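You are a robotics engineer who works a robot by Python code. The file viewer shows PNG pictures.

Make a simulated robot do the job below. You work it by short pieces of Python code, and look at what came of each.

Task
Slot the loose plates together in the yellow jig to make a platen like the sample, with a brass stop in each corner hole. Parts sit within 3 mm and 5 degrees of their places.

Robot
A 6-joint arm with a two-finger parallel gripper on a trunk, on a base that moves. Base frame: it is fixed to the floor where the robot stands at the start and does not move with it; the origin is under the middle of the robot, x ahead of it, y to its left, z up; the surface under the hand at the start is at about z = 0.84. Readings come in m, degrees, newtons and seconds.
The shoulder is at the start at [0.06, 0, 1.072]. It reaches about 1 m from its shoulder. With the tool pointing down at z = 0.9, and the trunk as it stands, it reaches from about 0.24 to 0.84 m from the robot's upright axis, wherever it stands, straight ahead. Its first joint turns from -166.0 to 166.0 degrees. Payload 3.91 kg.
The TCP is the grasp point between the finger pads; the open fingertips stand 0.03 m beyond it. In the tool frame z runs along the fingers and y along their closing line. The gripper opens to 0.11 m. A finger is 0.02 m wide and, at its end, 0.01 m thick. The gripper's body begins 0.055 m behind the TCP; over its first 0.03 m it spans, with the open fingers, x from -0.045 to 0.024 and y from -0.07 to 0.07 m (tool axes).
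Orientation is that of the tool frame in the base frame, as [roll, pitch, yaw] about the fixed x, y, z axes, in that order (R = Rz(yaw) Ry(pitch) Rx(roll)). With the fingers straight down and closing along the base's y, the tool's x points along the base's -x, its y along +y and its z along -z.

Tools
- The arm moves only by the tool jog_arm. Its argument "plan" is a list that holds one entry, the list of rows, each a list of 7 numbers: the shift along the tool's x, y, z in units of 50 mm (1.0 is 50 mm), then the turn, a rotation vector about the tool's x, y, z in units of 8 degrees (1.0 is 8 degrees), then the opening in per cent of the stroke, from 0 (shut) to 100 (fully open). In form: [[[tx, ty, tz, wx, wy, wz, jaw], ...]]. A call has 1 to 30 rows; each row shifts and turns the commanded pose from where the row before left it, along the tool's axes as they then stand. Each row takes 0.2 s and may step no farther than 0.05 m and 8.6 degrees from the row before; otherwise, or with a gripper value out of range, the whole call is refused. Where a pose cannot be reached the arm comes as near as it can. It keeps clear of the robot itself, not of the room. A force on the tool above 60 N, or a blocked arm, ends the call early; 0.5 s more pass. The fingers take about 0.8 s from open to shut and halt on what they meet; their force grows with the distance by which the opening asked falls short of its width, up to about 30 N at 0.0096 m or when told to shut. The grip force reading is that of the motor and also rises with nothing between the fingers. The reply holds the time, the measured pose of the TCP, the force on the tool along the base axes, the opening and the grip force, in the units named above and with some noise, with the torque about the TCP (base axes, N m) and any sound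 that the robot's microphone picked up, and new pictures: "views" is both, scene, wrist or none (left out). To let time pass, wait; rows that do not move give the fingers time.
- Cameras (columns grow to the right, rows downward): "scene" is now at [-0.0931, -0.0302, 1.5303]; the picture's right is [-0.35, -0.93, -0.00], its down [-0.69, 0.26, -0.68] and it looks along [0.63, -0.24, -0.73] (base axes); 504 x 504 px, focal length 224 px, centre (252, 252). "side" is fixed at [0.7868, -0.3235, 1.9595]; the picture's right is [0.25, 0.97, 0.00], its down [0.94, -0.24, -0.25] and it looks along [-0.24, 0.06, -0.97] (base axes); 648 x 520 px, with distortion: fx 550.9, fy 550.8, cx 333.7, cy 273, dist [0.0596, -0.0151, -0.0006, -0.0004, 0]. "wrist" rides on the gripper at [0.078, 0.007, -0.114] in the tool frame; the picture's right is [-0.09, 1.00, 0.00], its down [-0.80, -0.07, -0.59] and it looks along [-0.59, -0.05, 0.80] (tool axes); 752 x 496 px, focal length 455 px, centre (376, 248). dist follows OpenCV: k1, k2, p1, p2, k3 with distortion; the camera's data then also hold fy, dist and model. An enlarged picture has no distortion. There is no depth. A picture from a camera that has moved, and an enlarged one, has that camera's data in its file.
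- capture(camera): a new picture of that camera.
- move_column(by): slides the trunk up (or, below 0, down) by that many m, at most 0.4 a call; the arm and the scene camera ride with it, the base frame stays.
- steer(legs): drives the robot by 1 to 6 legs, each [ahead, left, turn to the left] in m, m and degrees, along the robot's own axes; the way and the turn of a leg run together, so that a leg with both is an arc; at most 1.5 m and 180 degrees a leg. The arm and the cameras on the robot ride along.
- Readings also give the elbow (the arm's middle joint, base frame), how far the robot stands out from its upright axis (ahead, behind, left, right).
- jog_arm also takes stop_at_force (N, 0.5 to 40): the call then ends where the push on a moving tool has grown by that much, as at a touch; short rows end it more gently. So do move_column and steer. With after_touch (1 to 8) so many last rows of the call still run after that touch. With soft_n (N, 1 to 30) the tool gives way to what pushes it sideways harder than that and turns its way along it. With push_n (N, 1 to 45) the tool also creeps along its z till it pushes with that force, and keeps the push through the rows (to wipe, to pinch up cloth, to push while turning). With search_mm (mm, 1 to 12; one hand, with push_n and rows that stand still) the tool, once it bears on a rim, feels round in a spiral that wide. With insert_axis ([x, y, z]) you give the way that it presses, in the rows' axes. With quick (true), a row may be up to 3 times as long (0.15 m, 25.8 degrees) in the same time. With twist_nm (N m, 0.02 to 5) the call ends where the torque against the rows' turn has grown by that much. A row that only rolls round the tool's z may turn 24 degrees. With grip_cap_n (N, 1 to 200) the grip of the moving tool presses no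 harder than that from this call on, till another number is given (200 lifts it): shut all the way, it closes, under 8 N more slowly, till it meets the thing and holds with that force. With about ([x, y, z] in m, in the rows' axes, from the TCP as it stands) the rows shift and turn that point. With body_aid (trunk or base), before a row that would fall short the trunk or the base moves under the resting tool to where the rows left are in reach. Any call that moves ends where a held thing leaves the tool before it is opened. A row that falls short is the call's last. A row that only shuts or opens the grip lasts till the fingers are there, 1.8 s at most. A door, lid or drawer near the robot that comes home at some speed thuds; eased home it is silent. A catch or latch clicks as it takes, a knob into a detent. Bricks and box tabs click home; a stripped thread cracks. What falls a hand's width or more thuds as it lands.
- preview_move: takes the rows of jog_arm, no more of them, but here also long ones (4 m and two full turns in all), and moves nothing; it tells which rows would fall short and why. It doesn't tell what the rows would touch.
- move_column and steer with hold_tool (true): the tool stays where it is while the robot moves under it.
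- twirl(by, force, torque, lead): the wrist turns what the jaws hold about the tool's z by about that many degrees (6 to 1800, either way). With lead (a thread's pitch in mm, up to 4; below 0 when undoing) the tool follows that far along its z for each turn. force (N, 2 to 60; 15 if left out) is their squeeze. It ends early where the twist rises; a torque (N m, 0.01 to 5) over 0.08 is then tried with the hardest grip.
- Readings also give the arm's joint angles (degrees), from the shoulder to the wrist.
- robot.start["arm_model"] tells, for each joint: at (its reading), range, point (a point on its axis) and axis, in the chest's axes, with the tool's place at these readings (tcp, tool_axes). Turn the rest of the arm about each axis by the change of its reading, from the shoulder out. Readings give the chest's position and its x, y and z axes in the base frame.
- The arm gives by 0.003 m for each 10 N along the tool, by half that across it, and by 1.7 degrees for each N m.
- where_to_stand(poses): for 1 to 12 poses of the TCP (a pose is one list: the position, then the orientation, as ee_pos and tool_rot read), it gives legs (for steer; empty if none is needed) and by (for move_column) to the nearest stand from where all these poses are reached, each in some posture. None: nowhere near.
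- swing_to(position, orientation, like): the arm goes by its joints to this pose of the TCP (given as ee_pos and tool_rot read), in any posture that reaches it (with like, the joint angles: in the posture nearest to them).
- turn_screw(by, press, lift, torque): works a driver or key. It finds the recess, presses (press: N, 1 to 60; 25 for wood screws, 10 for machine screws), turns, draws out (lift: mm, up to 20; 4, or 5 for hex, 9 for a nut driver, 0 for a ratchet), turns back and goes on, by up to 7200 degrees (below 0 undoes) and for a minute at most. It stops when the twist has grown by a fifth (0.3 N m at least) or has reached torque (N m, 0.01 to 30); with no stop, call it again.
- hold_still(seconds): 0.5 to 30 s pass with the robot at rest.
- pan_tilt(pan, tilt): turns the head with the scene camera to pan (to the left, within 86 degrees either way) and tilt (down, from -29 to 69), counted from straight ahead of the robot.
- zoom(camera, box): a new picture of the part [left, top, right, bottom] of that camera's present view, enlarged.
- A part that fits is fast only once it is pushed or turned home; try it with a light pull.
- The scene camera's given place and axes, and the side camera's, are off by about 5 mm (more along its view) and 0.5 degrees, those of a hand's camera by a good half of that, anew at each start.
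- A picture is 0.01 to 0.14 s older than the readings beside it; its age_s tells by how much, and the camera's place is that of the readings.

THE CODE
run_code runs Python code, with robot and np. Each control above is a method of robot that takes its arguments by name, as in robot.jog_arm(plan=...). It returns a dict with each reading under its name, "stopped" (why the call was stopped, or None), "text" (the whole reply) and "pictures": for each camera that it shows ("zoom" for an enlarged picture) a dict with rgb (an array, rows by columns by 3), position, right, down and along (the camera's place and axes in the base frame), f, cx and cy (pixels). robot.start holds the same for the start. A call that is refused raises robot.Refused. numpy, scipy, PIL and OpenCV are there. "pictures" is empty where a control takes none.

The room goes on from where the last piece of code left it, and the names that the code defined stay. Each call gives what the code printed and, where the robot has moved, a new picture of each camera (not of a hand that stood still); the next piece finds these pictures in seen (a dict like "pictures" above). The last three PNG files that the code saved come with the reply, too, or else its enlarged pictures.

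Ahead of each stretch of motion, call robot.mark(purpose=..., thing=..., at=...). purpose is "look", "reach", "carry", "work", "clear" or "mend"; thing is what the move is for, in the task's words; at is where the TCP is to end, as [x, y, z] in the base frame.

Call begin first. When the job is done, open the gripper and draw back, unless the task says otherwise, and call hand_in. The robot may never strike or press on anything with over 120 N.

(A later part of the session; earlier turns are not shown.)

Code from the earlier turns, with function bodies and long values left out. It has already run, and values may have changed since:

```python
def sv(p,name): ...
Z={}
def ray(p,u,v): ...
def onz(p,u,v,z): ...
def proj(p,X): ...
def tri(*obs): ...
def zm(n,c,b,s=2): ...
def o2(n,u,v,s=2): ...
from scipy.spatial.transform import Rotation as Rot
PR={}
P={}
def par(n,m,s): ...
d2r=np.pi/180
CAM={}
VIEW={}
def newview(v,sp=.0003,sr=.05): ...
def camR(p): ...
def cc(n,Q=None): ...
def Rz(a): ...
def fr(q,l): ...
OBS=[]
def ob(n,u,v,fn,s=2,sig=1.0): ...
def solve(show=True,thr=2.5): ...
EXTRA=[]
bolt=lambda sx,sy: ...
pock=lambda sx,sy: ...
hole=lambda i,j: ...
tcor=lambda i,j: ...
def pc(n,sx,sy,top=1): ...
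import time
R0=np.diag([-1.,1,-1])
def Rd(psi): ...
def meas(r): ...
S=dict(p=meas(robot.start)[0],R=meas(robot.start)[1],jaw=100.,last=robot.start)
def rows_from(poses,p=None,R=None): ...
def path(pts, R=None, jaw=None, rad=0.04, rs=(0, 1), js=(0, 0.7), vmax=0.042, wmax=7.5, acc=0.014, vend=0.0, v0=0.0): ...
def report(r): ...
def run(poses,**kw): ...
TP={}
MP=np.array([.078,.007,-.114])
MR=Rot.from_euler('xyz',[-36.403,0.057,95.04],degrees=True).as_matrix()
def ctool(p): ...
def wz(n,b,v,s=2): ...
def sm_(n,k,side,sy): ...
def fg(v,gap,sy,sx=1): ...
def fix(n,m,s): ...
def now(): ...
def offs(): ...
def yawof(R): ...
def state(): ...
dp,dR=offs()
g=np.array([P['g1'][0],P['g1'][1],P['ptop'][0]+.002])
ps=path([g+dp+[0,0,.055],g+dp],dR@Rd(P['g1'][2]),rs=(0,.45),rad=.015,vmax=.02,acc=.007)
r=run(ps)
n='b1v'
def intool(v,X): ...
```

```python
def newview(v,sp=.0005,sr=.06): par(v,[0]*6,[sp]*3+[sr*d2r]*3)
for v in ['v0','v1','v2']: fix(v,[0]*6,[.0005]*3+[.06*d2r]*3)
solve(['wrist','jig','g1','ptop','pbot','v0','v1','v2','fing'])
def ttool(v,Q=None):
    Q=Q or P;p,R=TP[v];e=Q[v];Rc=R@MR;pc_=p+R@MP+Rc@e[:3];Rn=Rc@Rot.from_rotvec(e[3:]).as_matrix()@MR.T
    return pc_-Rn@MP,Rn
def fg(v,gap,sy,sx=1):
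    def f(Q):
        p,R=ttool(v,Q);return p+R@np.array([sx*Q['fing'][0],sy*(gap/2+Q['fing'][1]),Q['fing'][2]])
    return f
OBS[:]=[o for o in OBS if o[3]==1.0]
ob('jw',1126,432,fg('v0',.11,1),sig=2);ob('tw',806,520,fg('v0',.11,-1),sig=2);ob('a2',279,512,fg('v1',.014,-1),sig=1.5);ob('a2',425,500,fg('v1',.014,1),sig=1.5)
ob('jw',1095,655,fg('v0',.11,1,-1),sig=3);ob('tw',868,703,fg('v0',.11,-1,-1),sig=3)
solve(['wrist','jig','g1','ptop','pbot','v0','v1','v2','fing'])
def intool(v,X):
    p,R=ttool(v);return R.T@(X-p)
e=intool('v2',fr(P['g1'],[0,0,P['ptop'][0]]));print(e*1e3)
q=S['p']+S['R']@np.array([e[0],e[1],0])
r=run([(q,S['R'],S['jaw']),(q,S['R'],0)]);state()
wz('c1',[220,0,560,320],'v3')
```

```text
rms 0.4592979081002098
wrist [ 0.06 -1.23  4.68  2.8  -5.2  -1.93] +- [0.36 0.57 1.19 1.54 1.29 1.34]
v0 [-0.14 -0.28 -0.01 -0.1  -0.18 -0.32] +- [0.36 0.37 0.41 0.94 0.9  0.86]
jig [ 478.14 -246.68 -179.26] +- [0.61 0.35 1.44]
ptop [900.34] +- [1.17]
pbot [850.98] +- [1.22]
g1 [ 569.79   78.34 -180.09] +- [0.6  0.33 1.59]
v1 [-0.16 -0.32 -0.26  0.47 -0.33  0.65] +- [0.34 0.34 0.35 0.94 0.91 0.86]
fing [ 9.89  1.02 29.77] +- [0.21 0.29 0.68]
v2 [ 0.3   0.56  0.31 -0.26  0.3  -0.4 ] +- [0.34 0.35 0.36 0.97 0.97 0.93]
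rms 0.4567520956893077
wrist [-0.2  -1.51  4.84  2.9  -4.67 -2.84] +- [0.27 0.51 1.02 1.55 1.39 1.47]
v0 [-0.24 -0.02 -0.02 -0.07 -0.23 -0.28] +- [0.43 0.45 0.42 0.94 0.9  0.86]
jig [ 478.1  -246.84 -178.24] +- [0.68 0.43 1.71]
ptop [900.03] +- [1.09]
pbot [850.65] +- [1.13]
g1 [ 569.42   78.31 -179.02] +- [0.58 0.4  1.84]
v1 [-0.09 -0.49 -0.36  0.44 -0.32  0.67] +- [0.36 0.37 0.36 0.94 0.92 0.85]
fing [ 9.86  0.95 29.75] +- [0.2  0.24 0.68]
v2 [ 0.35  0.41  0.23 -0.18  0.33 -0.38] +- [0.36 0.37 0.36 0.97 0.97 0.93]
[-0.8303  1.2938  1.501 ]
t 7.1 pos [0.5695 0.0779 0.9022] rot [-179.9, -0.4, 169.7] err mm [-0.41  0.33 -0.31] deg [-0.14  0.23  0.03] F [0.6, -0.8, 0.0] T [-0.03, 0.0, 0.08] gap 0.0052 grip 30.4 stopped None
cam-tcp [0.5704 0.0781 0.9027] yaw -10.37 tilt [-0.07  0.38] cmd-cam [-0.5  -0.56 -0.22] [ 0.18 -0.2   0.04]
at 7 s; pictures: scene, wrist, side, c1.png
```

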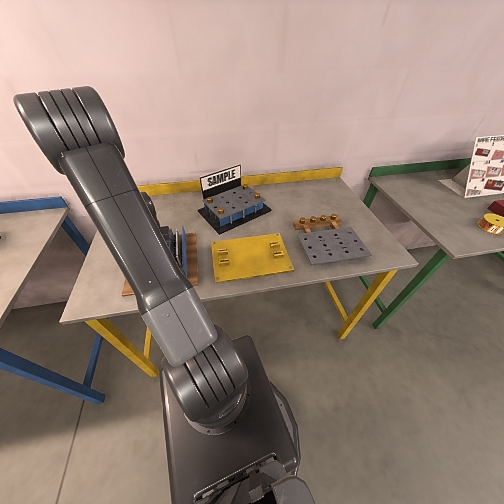

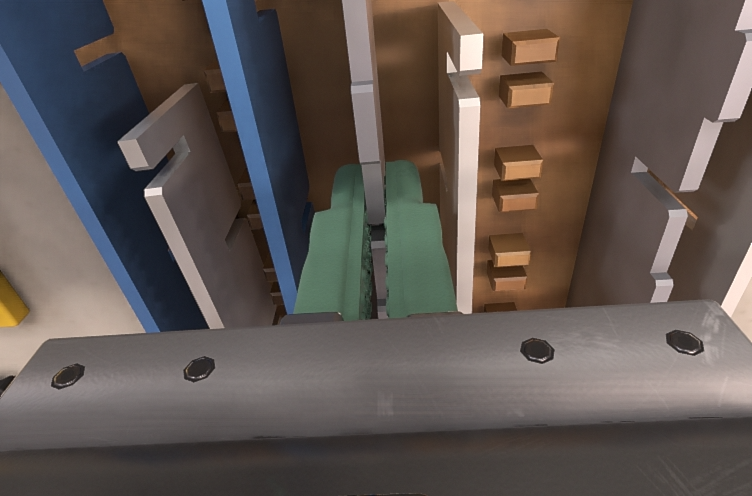

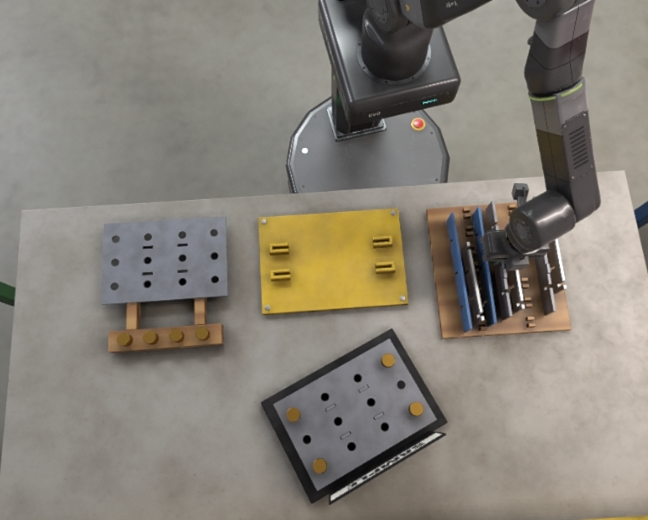

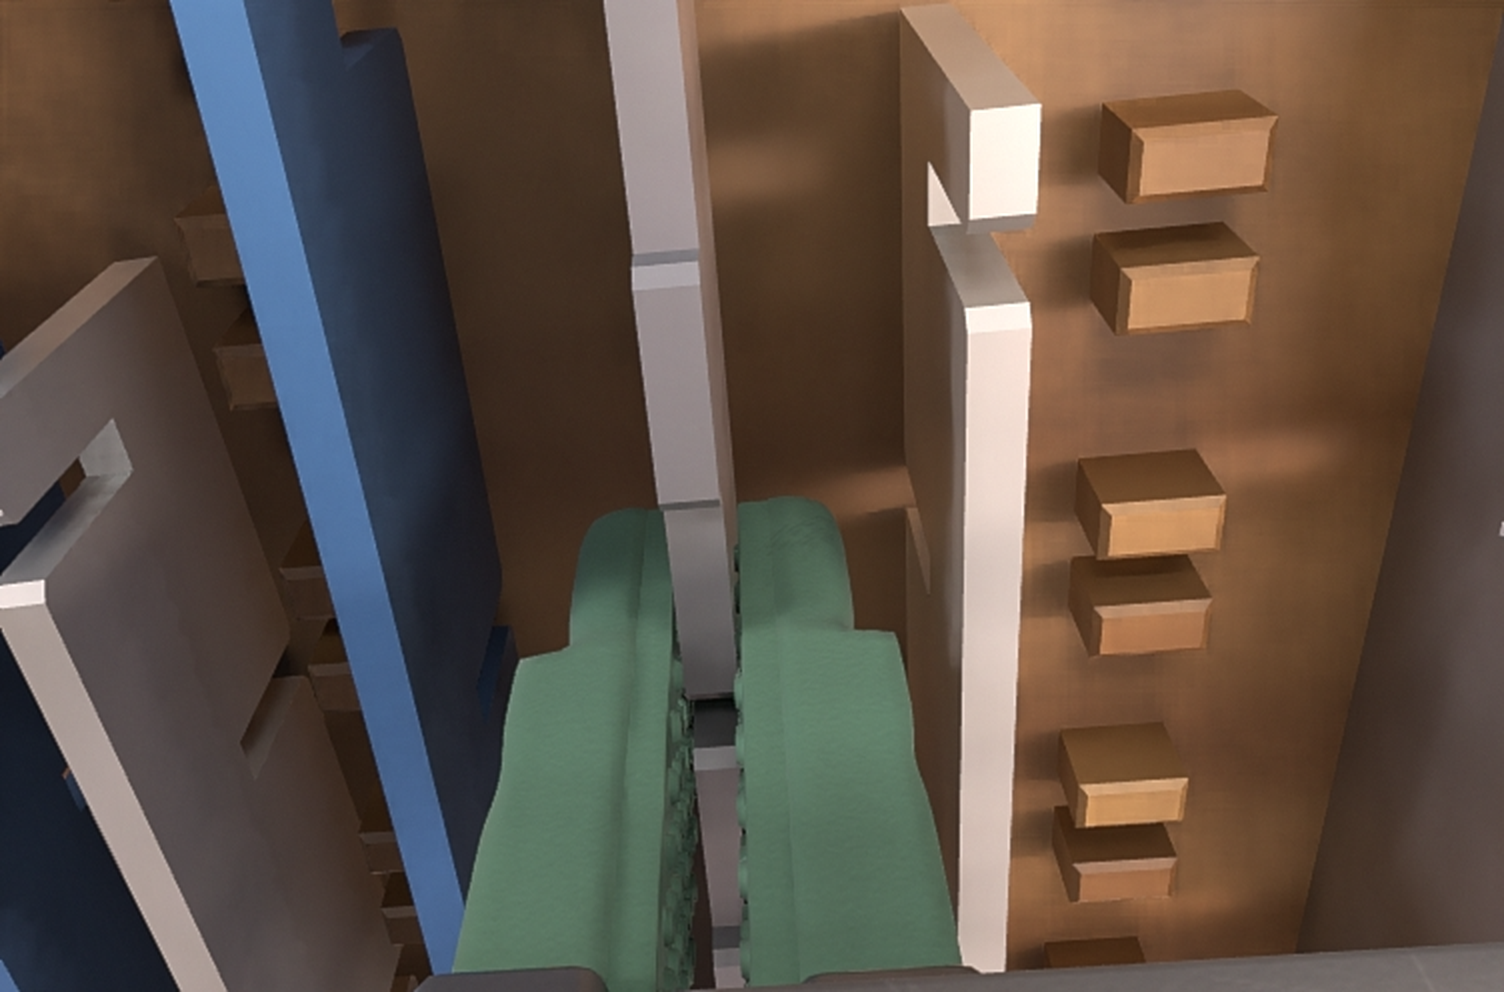

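```python
def newview(v,sp=.0008,sr=.06): par(v,[0]*6,[sp]*3+[sr*d2r]*3)
for v in ['v0','v1','v2','v3']: fix(v,[0]*6,[.0008]*3+[.06*d2r]*3)
n='c1'
ob(n,971,111,pc('w2',-1,-1));ob(n,1041,103,pc('w2',-1,1));ob(n,901,10,pc('w2',-1,-1,0));ob(n,1003,216,sm_('w2',-1,-1,0));ob(n,999,331,sm_('w2',-1,1,0));ob(n,157,258,pc('w1',-1,1,0));ob(n,115,262,pc('w1',-1,-1,0));ob(n,20,606,sm_('w1',-1,1,0))
solve(['wrist','jig','g1','v3'])
CMD={'v3':(S['p'].copy(),S['R'].copy())}
print(intool('v3',fr(P['g1'],[0,0,P['ptop'][0]]))*1e3, (S['p']-ttool('v3')[0])*1e3)
J=lambda x,y,z:fr(P['jig'],[x,y,z])
tg=J(-.028,0,.975)
Rt=Rz(P['jig'][2]-np.pi/2-P['g1'][2])@S['R']
up=S['p']+[0,0,.1]
ps=path([up,tg+[0,0,.03],tg],Rt,rad=[.035,.03],rs=(.19,.97))
print(len(ps),robot.preview_move(plan=[rows_from(ps)])['text'])
robot.mark(purpose='carry',thing='first grey plate',at=[float(x) for x in J(-.028,0,.902)])
r=run(ps);state()
CMD['v4']=(S['p'].copy(),S['R'].copy())
wz('d1',[60,0,700,330],'v4');wz('d2',[300,190,520,330],'v4');zm('d3','side',[250,195,420,325]);CAM['d3']='side'
```

```text
rms 0.4564192190276358
wrist [-0.24 -1.62  4.87  2.24 -4.43 -2.75] +- [0.28 0.51 1.02 1.45 1.48 1.59]
jig [ 478.42 -246.92 -178.34] +- [0.76 0.5  1.94]
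g1 [ 569.76   78.23 -179.1 ] +- [0.64 0.47 2.06]
v3 [ 0.12 -1.07 -0.09  0.11  0.24 -0.34] +- [0.45 0.46 0.47 0.98 0.99 0.93]
[-0.2688 -0.2534  1.8701] [ 0.3606 -0.9564  0.3406]
19 every row is in reach
t 12.1 pos [ 0.4503 -0.2406  0.9741] rot [180.0, -0.4, 79.8] err mm [-0.56  1.35 -0.9 ] deg [0.21 0.04 0.09] F [0.4, -0.1, -4.7] T [0.0, 0.02, 0.03] gap 0.0052 grip 30.5 stopped None
cam-tcp [ 0.4511 -0.2388  0.9737] yaw -100.3 tilt [0.25 0.09] cmd-cam [-0.21 -3.16  1.29] [-0.07 -0.2   0.02]
at 12 s; pictures: scene, wrist, side, d1.png, d2.png, d3.png
```

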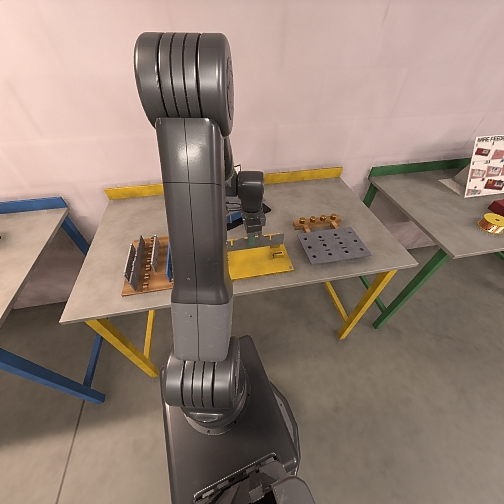

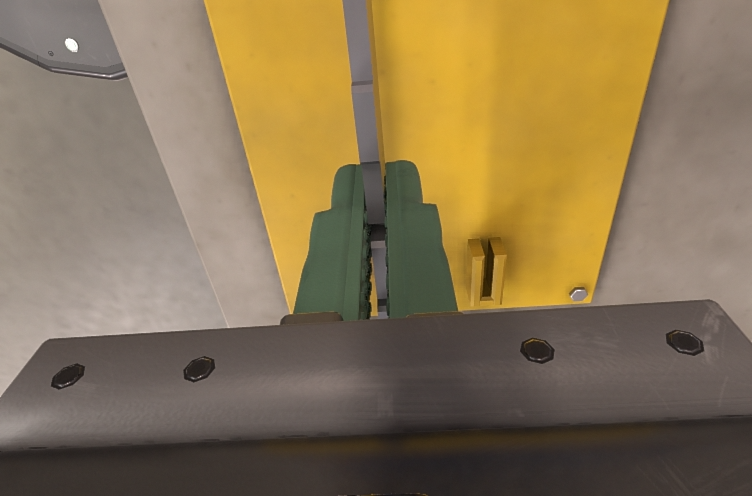

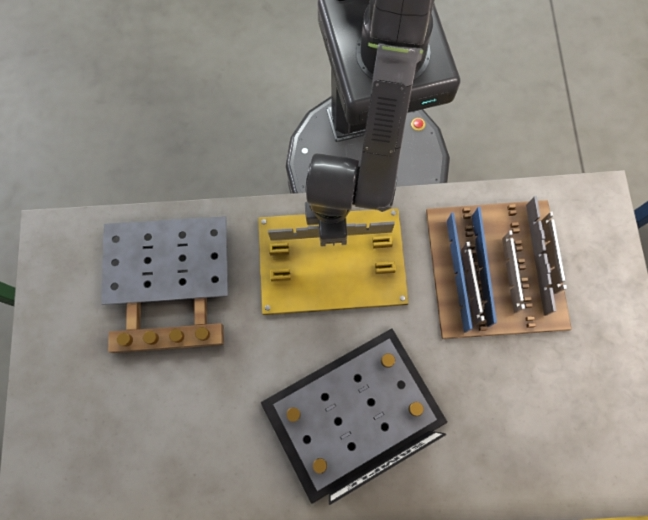

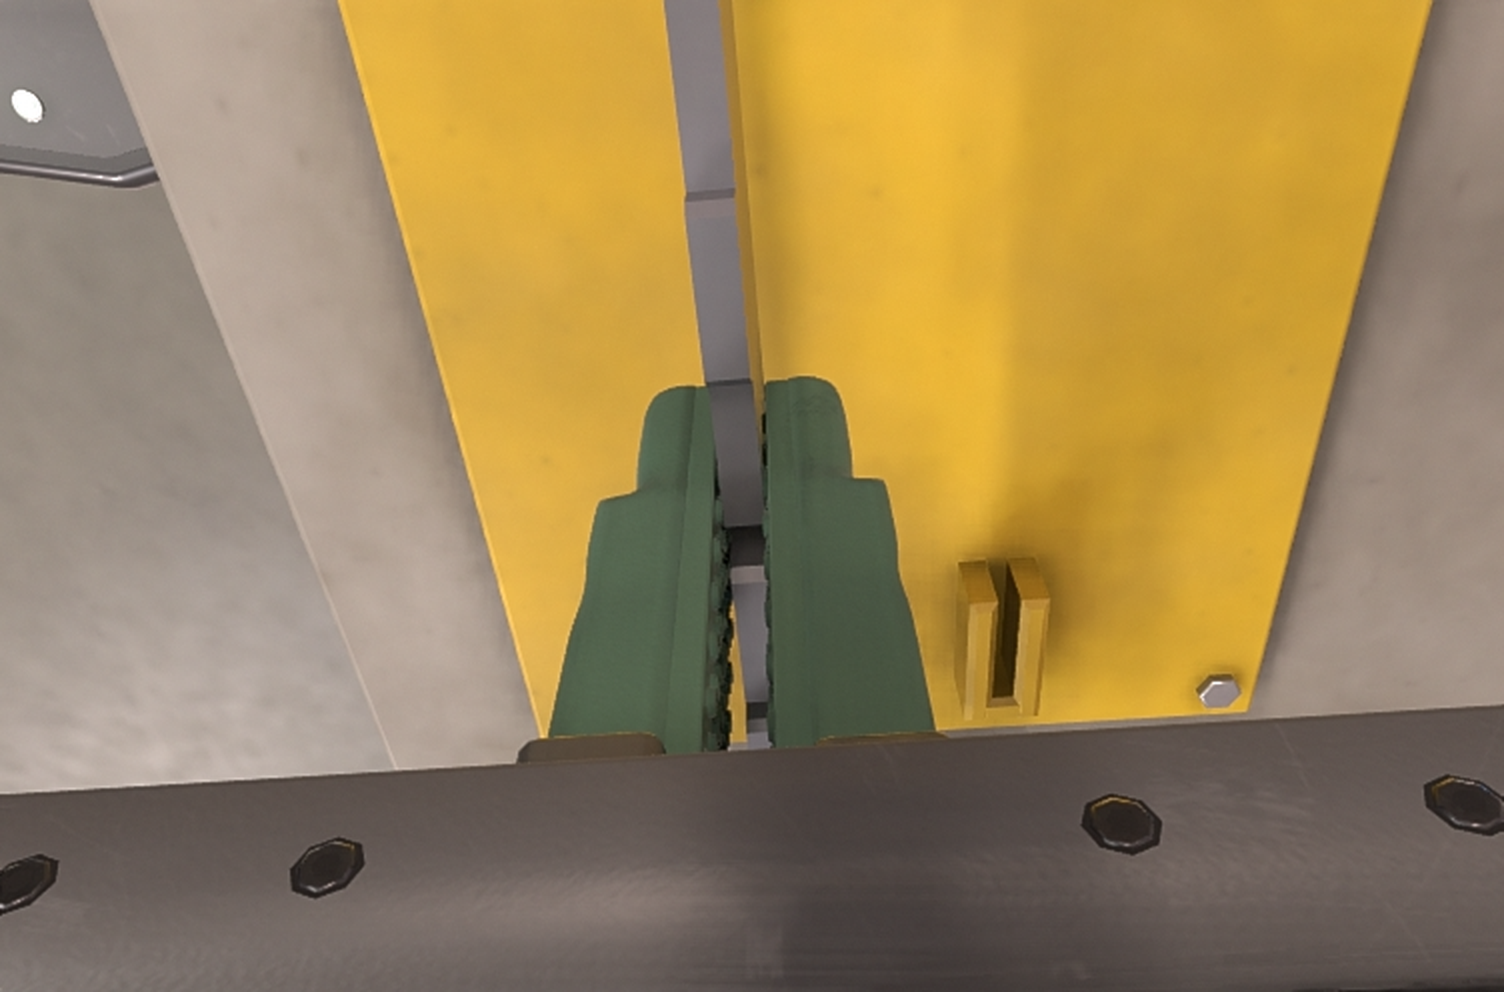

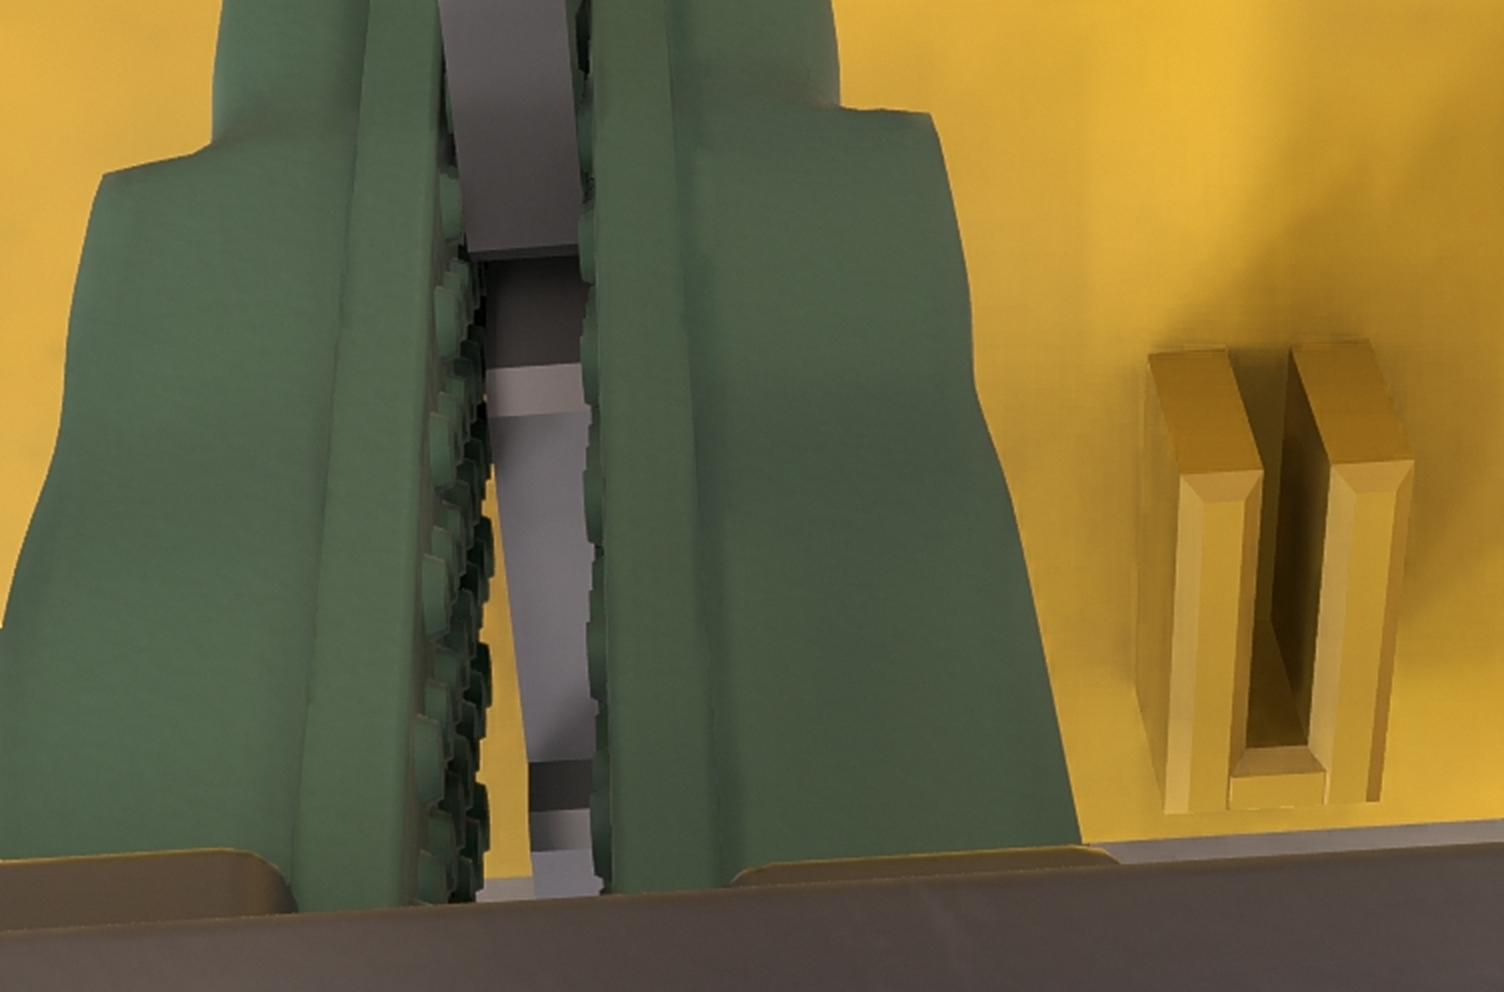

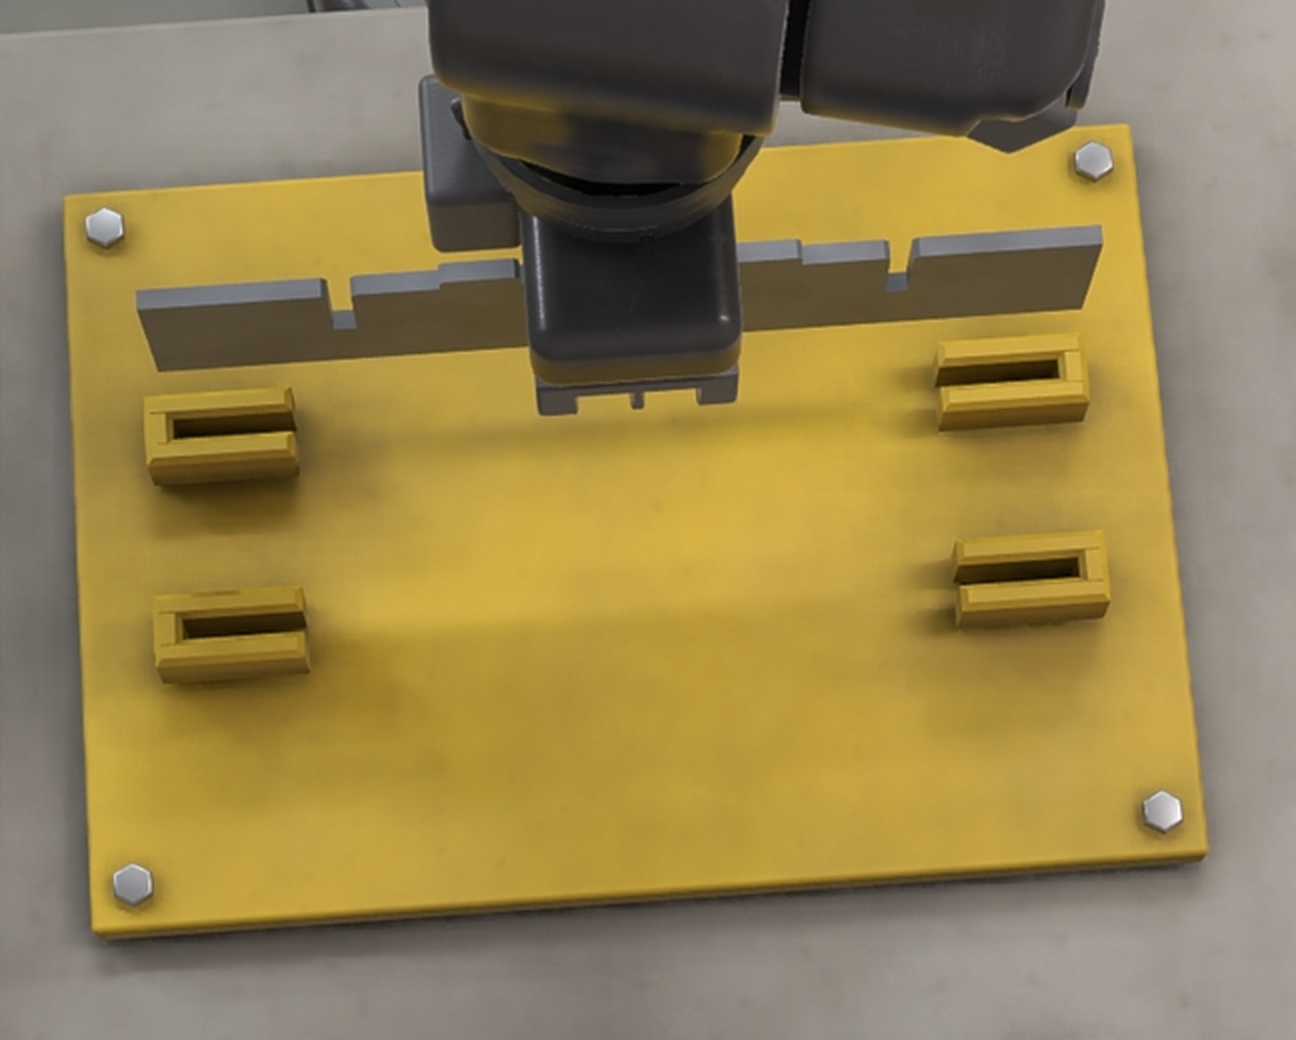

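```python
def held(h,x=0,z=.002): par(h,[x,0,z,0,0,0],[.002,.0001,.002,.05*d2r,.6*d2r,.05*d2r])
def hpose(v,h,Q=None):
    # pose of the held plate: origin top centre, x along length (= -tool x), z up
    Q=Q or P;p,R=ttool(v,Q);return p+R@Q[h][:3],R@Rot.from_rotvec(Q[h][3:]).as_matrix()@R0
def hp(v,h,l):
    def f(Q):
        p,R=hpose(v,h,Q);return p+R@np.array(l(Q) if callable(l) else l)
    return f
held('h1')
def tie(v,h,n):
    def f(Q):
        p,R=hpose(v,h,Q);d=Rz(Q[n][2]).T@(p-fr(Q[n],[0,0,Q['ptop'][0]]));return [d[0]/1e-4,d[2]/1e-4,R[2,0]/5e-4]
    EXTRA.append(f)
tie('v3','h1','g1')
EXTRA.append(lambda Q:(Q['ptop'][0]-Q['pbot'][0]-.05)/5e-5)
fix('pock',[.028,.1203,.87],[3e-5,3e-4,.01])
ob('c1',712,693,hp('v3','h1',[-.00425,0,0]));ob('c1',721,768,hp('v3','h1',[.00425,0,0]))
ob('d2',470,252,hp('v4','h1',[-.00425,-.0025,0]));ob('d2',578,243,hp('v4','h1',[-.00425,.0025,0]));ob('d2',489,419,hp('v4','h1',[.00425,-.0025,0]))
ob('d2',1277,746,pock(1,-1));ob('d1',1220,693,bolt(1,-1))
# in this pose plate +x points to jig -y (picture left), plate +y to jig +x (picture down)
for uv,l in [((136,293),[.12,-.0025,0]),((137,310),[.12,.0025,0]),((157,371),[.12,.0025,-.05]),((1101,226),[-.12,-.0025,0]),((1103,244),[-.12,.0025,0]),((1083,307),[-.12,.0025,-.05])]: ob('d3',*uv,hp('v4','h1',l),sig=.6)
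ob('d3',104,226,bolt(-1,-1));ob('d3',1093,159,bolt(-1,1));ob('d3',1162,810,bolt(1,1));ob('d3',132,883,bolt(1,-1))
ob('d3',173,430,pock(-1,-1));ob('d3',183,629,pock(1,-1));ob('d3',1059,369,pock(-1,1));ob('d3',1079,567,pock(1,1))
solve(['side','wrist','jig','pock','bolt','ptop','pbot','v3','v4','h1'])
def relj(v,h):
    p,R=hpose(v,h);Rj=Rz(P['jig'][2]);d=Rj.T@(p-J(0,0,P['pbot'][0]));Rr=Rj.T@R
    print('top centre in jig mm',np.round(d*1e3,2),'bottom centre',np.round((d+Rr@[0,0,-.05])*1e3,2),'rpy',np.round(Rot.from_matrix(Rr).as_euler('xyz',degrees=True),2))
relj('v4','h1');print((S['p']-ttool('v4')[0])*1e3)
```

```text
rms 0.5432319605234533
  big 118 a2 [748.5 772.5] [-0.668  -2.6927]
  big 173 d2 [577.5 242.5] [3.0587 1.0657]
side [-0.39  2.44  1.45  5.52  2.27  3.38] +- [1.57 1.76 1.01 1.55 1.31 1.17]
wrist [-0.09 -1.42  5.62  3.55 -5.23 -1.35] +- [0.19 0.47 0.82 1.28 1.18 1.24]
jig [ 478.67 -246.89 -180.02] +- [0.53 0.43 1.39]
bolt [ 92.98 138.08 854.39] +- [0.14 0.16 0.99]
pock [ 28.   120.18 869.56] +- [0.03 0.15 1.01]
ptop [899.38] +- [0.94]
pbot [849.4] +- [0.94]
v3 [ 0.37 -1.02  0.25 -0.01  0.39 -0.2 ] +- [0.41 0.44 0.42 0.95 0.98 0.92]
v4 [-0.69  1.04 -0.   -0.31 -0.31 -0.56] +- [0.52 0.53 0.51 0.97 0.95 0.95]
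h1 [-0.78 -0.02  2.54  0.33 -6.22 -0.55] +- [0.38 0.08 0.86 0.86 1.05 0.81]
top centre in jig mm [-29.43   1.45 122.4 ] bottom centre [-29.59   1.32  72.41] rpy [ -0.19  -0.14 -89.94]
[ 0.724  -2.5055  0.6497]
at 12 s; pictures: none, as the robot has not moved
```

```python
def jv(x,y,z): return Rz(P['jig'][2])@np.array([x,y,z])*1e-3
r=run(path([S['p']+jv(1.5,-1.35,-47)],Rz(-.05*d2r)@S['R'],vmax=.02,acc=.008));state()
CMD['v5']=(S['p'].copy(),S['R'].copy())
wz('e1',[60,0,700,330],'v5');zm('e2','side',[255,205,363,292]);CAM['e2']='side';zm('e3','side',[310,200,418,287]);CAM['e3']='side';zm('e4','scene',[220,210,304,294]);CAM['e4']='scene'
```

```text
t 13.4 pos [ 0.4524 -0.2429  0.9266] rot [179.9, -0.4, 79.8] err mm [ 0.3   0.65 -1.4 ] deg [ 0.19 -0.06  0.14] F [-0.9, -0.5, -4.5] T [0.0, 0.04, 0.0] gap 0.0052 grip 28.7 stopped None
cam-tcp [ 0.4506 -0.2429  0.9272] yaw -100.29 tilt [0.25 0.09] cmd-cam [ 1.51 -0.65  0.79] [-0.07 -0.2  -0.05]
at 13 s; pictures: scene, wrist, side, e2.png, e3.png, e4.png
```

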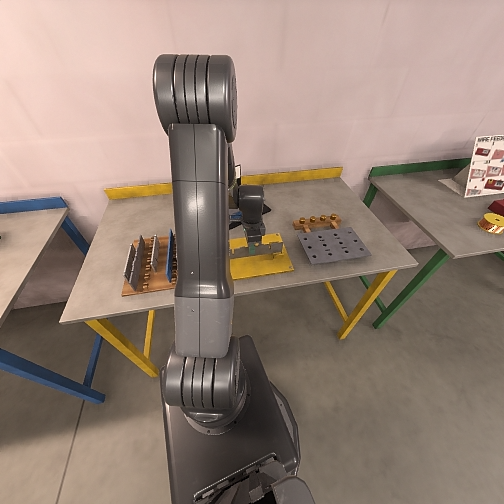

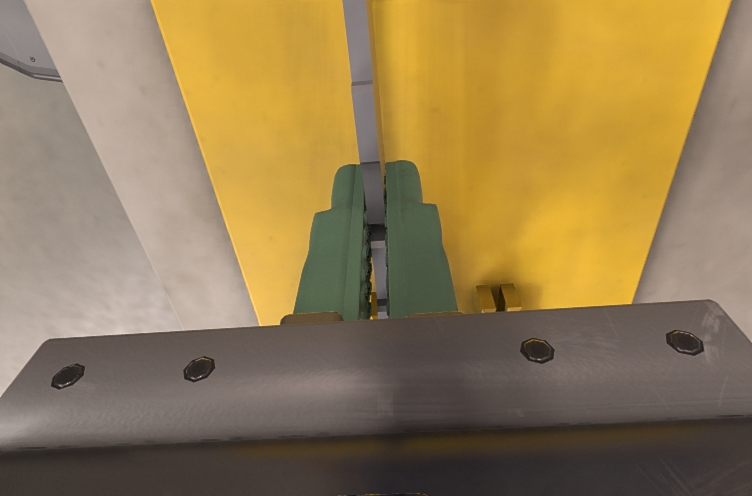

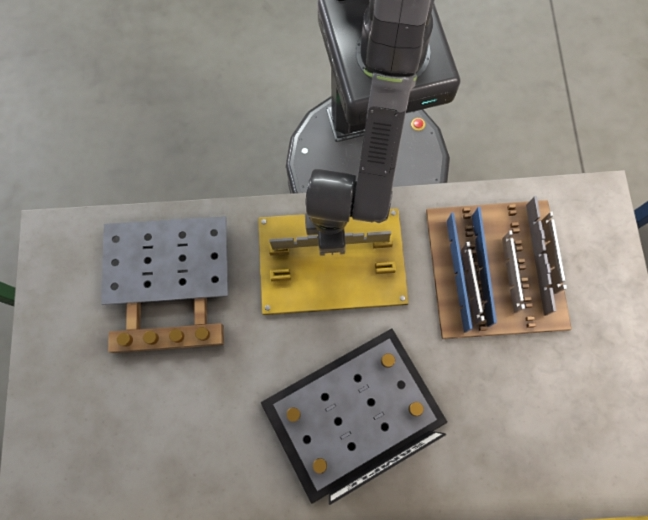

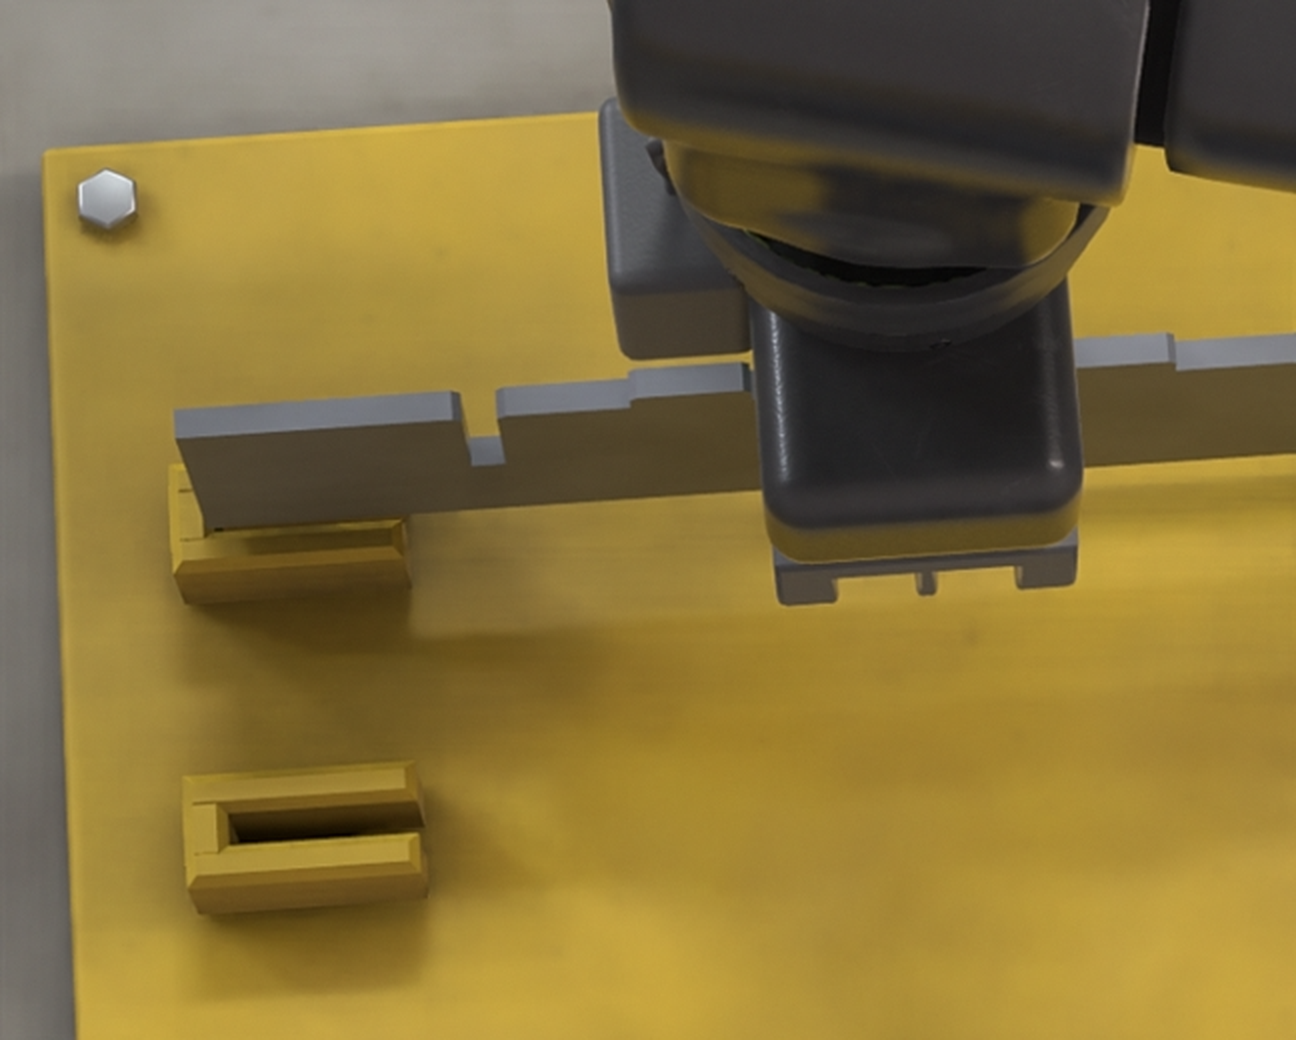

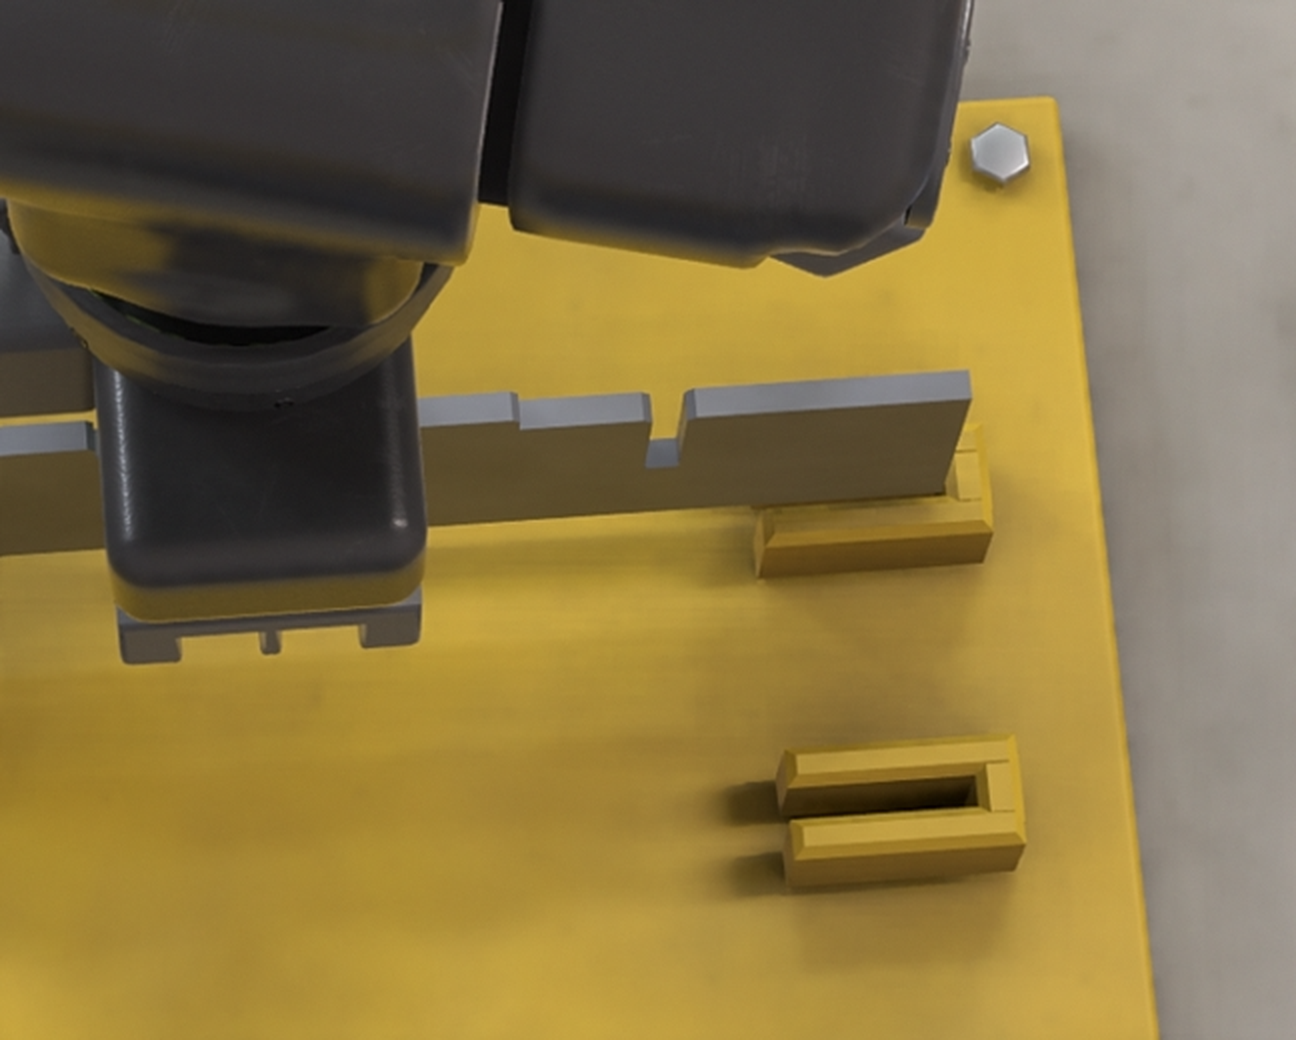

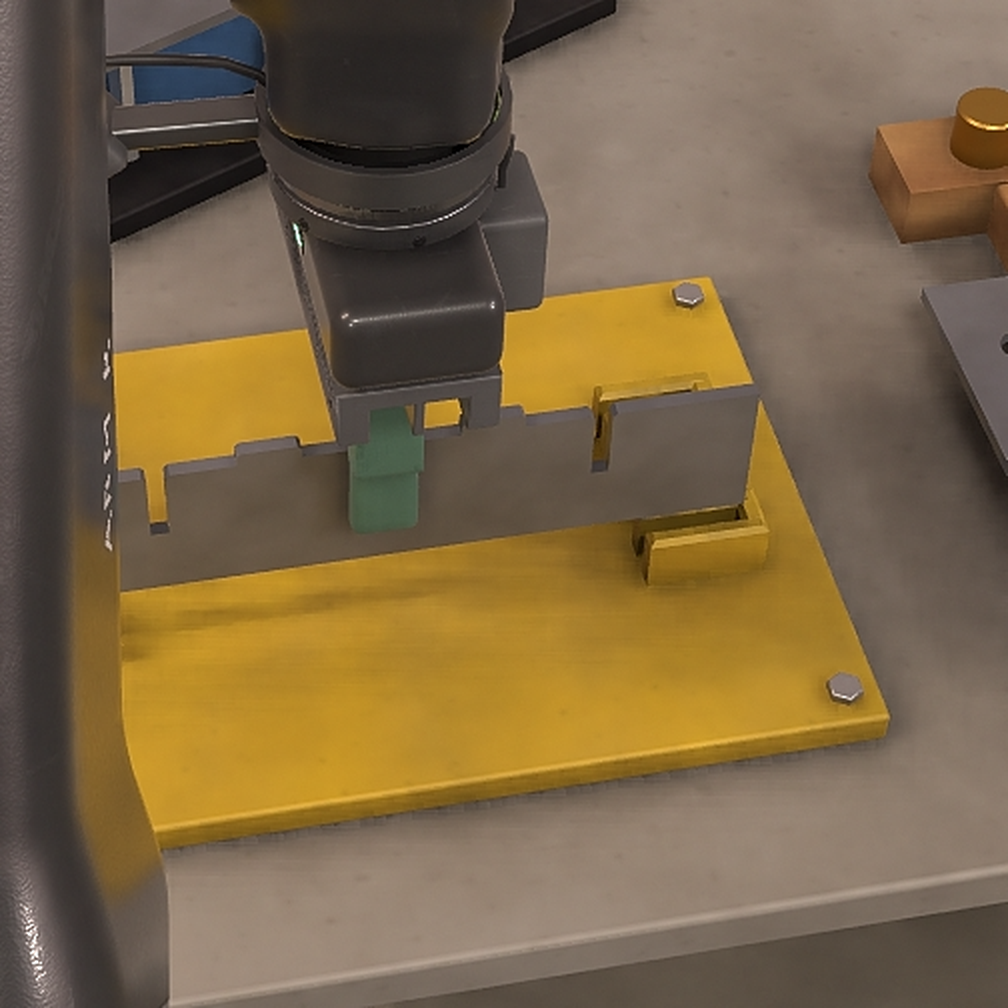

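```python
for n,uv,l in [('e2',(174,410),[.12,-.0025,0]),('e2',(175,437),[.12,.0025,0]),('e2',(206,528),[.12,.0025,-.05]),('e3',(969,371),[-.12,-.0025,0]),('e3',(971,398),[-.12,.0025,0]),('e3',(942,491),[-.12,.0025,-.05])]: ob(n,*uv,hp('v5','h1',l),sig=.7)
ob('e2',107,198,bolt(-1,-1));ob('e3',1000,152,bolt(-1,1))
VIEW['e4']='s5';newview('s5',.001,.08)
ob('e4',845,687,bolt(-1,-1),sig=.6);ob('e4',688,293,bolt(1,-1),sig=.6);ob('e4',759,393,hp('v5','h1',[.12,-.0025,0]),sig=.6);ob('e4',755,384,hp('v5','h1',[.12,.0025,0]),sig=.6);ob('e4',746,504,hp('v5','h1',[.12,-.0025,-.05]));ob('e4',922,289,tcor(1,1),sig=.6)
t=time.time();solve(['side','wrist','jig','pock','ptop','v4','v5','h1','s5']);print(time.time()-t)
relj('v4','h1');relj('v5','h1');print((S['p']-ttool('v5')[0])*1e3)
```

```text
rms 0.5451130127509295
  big 118 a2 [748.5 772.5] [-0.6705 -2.6796]
  big 173 d2 [577.5 242.5] [3.0938 1.0582]
side [-0.71  1.96  1.43  5.58  2.5   3.35] +- [1.47 1.62 0.95 1.44 1.23 1.  ]
wrist [-0.11 -1.43  5.18  3.56 -5.26 -1.22] +- [0.19 0.47 0.79 1.26 1.13 1.15]
jig [ 478.15 -246.82 -180.09] +- [0.44 0.4  1.2 ]
pock [ 28.   120.17 869.82] +- [0.03 0.14 0.98]
ptop [899.72] +- [0.92]
v4 [-1.14  1.28  0.33 -0.28 -0.39 -0.71] +- [0.45 0.47 0.47 0.96 0.92 0.91]
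h1 [-0.48 -0.    2.14  0.36 -6.47 -0.37] +- [0.35 0.08 0.84 0.85 1.01 0.79]
v5 [ 1.22 -0.31 -0.7  -0.18  0.01  0.38] +- [0.45 0.47 0.46 0.97 0.96 0.91]
s5 [-0.07 -0.01 -0.08  0.26  0.12  0.17] +- [0.79 0.79 0.96 0.88 0.86 1.29]
1.8628599643707275
top centre in jig mm [-29.38   1.42 122.34] bottom centre [-29.55   1.29  72.34] rpy [ -0.2   -0.16 -89.94]
top centre in jig mm [-26.55  -1.02  75.72] bottom centre [-26.67  -1.16  25.72] rpy [ -0.15  -0.16 -89.97]
[ 0.158  -0.9432  0.4013]
at 13 s; pictures: none, as the robot has not moved
```

```python
def lower(dx,dy,dz,first=2.5,F=12,R=None,step=4.,**kw):
    R=S['R'] if R is None else R
    a=S['p']+jv(dx,dy,-first);n=int(np.ceil((dz-first)/step))
    ps=[(a,R,S['jaw'])]+[(a+jv(0,0,-(dz-first)*(i+1)/n),R,S['jaw']) for i in range(n)]
    ps+=[ps[-1]]*2
    r=run(ps,stop_at_force=F,**kw);state();return r
r=lower(-1.2,1.0,28.5);print(r['text'])
zm('f1','side',[250,195,420,325]);CAM['f1']='side';zm('f2','scene',[220,210,304,294])
```

```text
t 15.2 pos [ 0.4514 -0.243   0.9137] rot [179.9, -0.7, 79.9] err mm [ 0.3  -0.65 14.2 ] deg [ 0.49 -0.11  0.24] F [-0.6, -1.6, -0.9] T [0.0, 0.04, 0.05] gap 0.0052 grip 30.0 stopped stopped in row 7: the force on the tool changed by as much as was asked; the commanded pose now lies on the row's line, as far along as the tool got
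time: 15.2
ee_pos: [0.4514, -0.243, 0.9137]
tool_rot: [179.9, -0.7, 79.9]
force: [-0.6, -1.6, -0.9]
ft_torque: [0.0, 0.04, 0.05]
finger_gap: 0.0052
grip_force: 30.0
joint angles: [24.0, 42.6, 0.0, 95.8, 1.2, 41.7, 75.4]
elbow: [0.2931, -0.1026, 1.4227]
joints allow a turn about the tool's z of: [90.0, -250.0]
trunk travel left (down, up): [-0.487, 0.053]
robot x, y, heading: [-0.0001, -0.0026, 0.1]
stands out: [0.536, 0.28, 0.28, 0.293]
chest position: [-0.0, -0.001, 1.0714]
chest axes: [[1.0, 0.0002, -0.0011], [-0.0002, 1.0, 0.0012], [0.0011, -0.0012, 1.0]]
head pan, tilt: [-20.8, 47.2]
stopped in row 7: the force on the tool changed by as much as was asked; the commanded pose now lies on the row's line, as far along as the tool got
cam-tcp [ 0.4517 -0.2406  0.912 ] yaw -100.25 tilt [ 0.73 -0.16] cmd-cam [-0.34 -2.44  1.71] [-0.06 -0.07  0.15]
time: 15.2
ee_pos: [0.4514, -0.243, 0.9137]
tool_rot: [179.9, -0.7, 79.9]
force: [-0.6, -1.6, -0.9]
ft_torque: [0.0, 0.04, 0.05]
finger_gap: 0.0052
grip_force: 30.0
joint angles: [24.0, 42.6, 0.0, 95.8, 1.2, 41.7, 75.4]
elbow: [0.2931, -0.1026, 1.4227]
joints allow a turn about the tool's z of: [90.0, -250.0]
trunk travel left (down, up): [-0.487, 0.053]
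robot x, y, heading: [-0.0001, -0.0026, 0.1]
stands out: [0.536, 0.28, 0.28, 0.293]
chest position: [-0.0, -0.001, 1.0714]
chest axes: [[1.0, 0.0002, -0.0011], [-0.0002, 1.0, 0.0012], [0.0011, -0.0012, 1.0]]
head pan, tilt: [-20.8, 47.2]
stopped in row 7: the force on the tool changed by as much as was asked; the commanded pose now lies on the row's line, as far along as the tool got
at 15 s; pictures: scene, wrist, side, f1.png, f2.png
```

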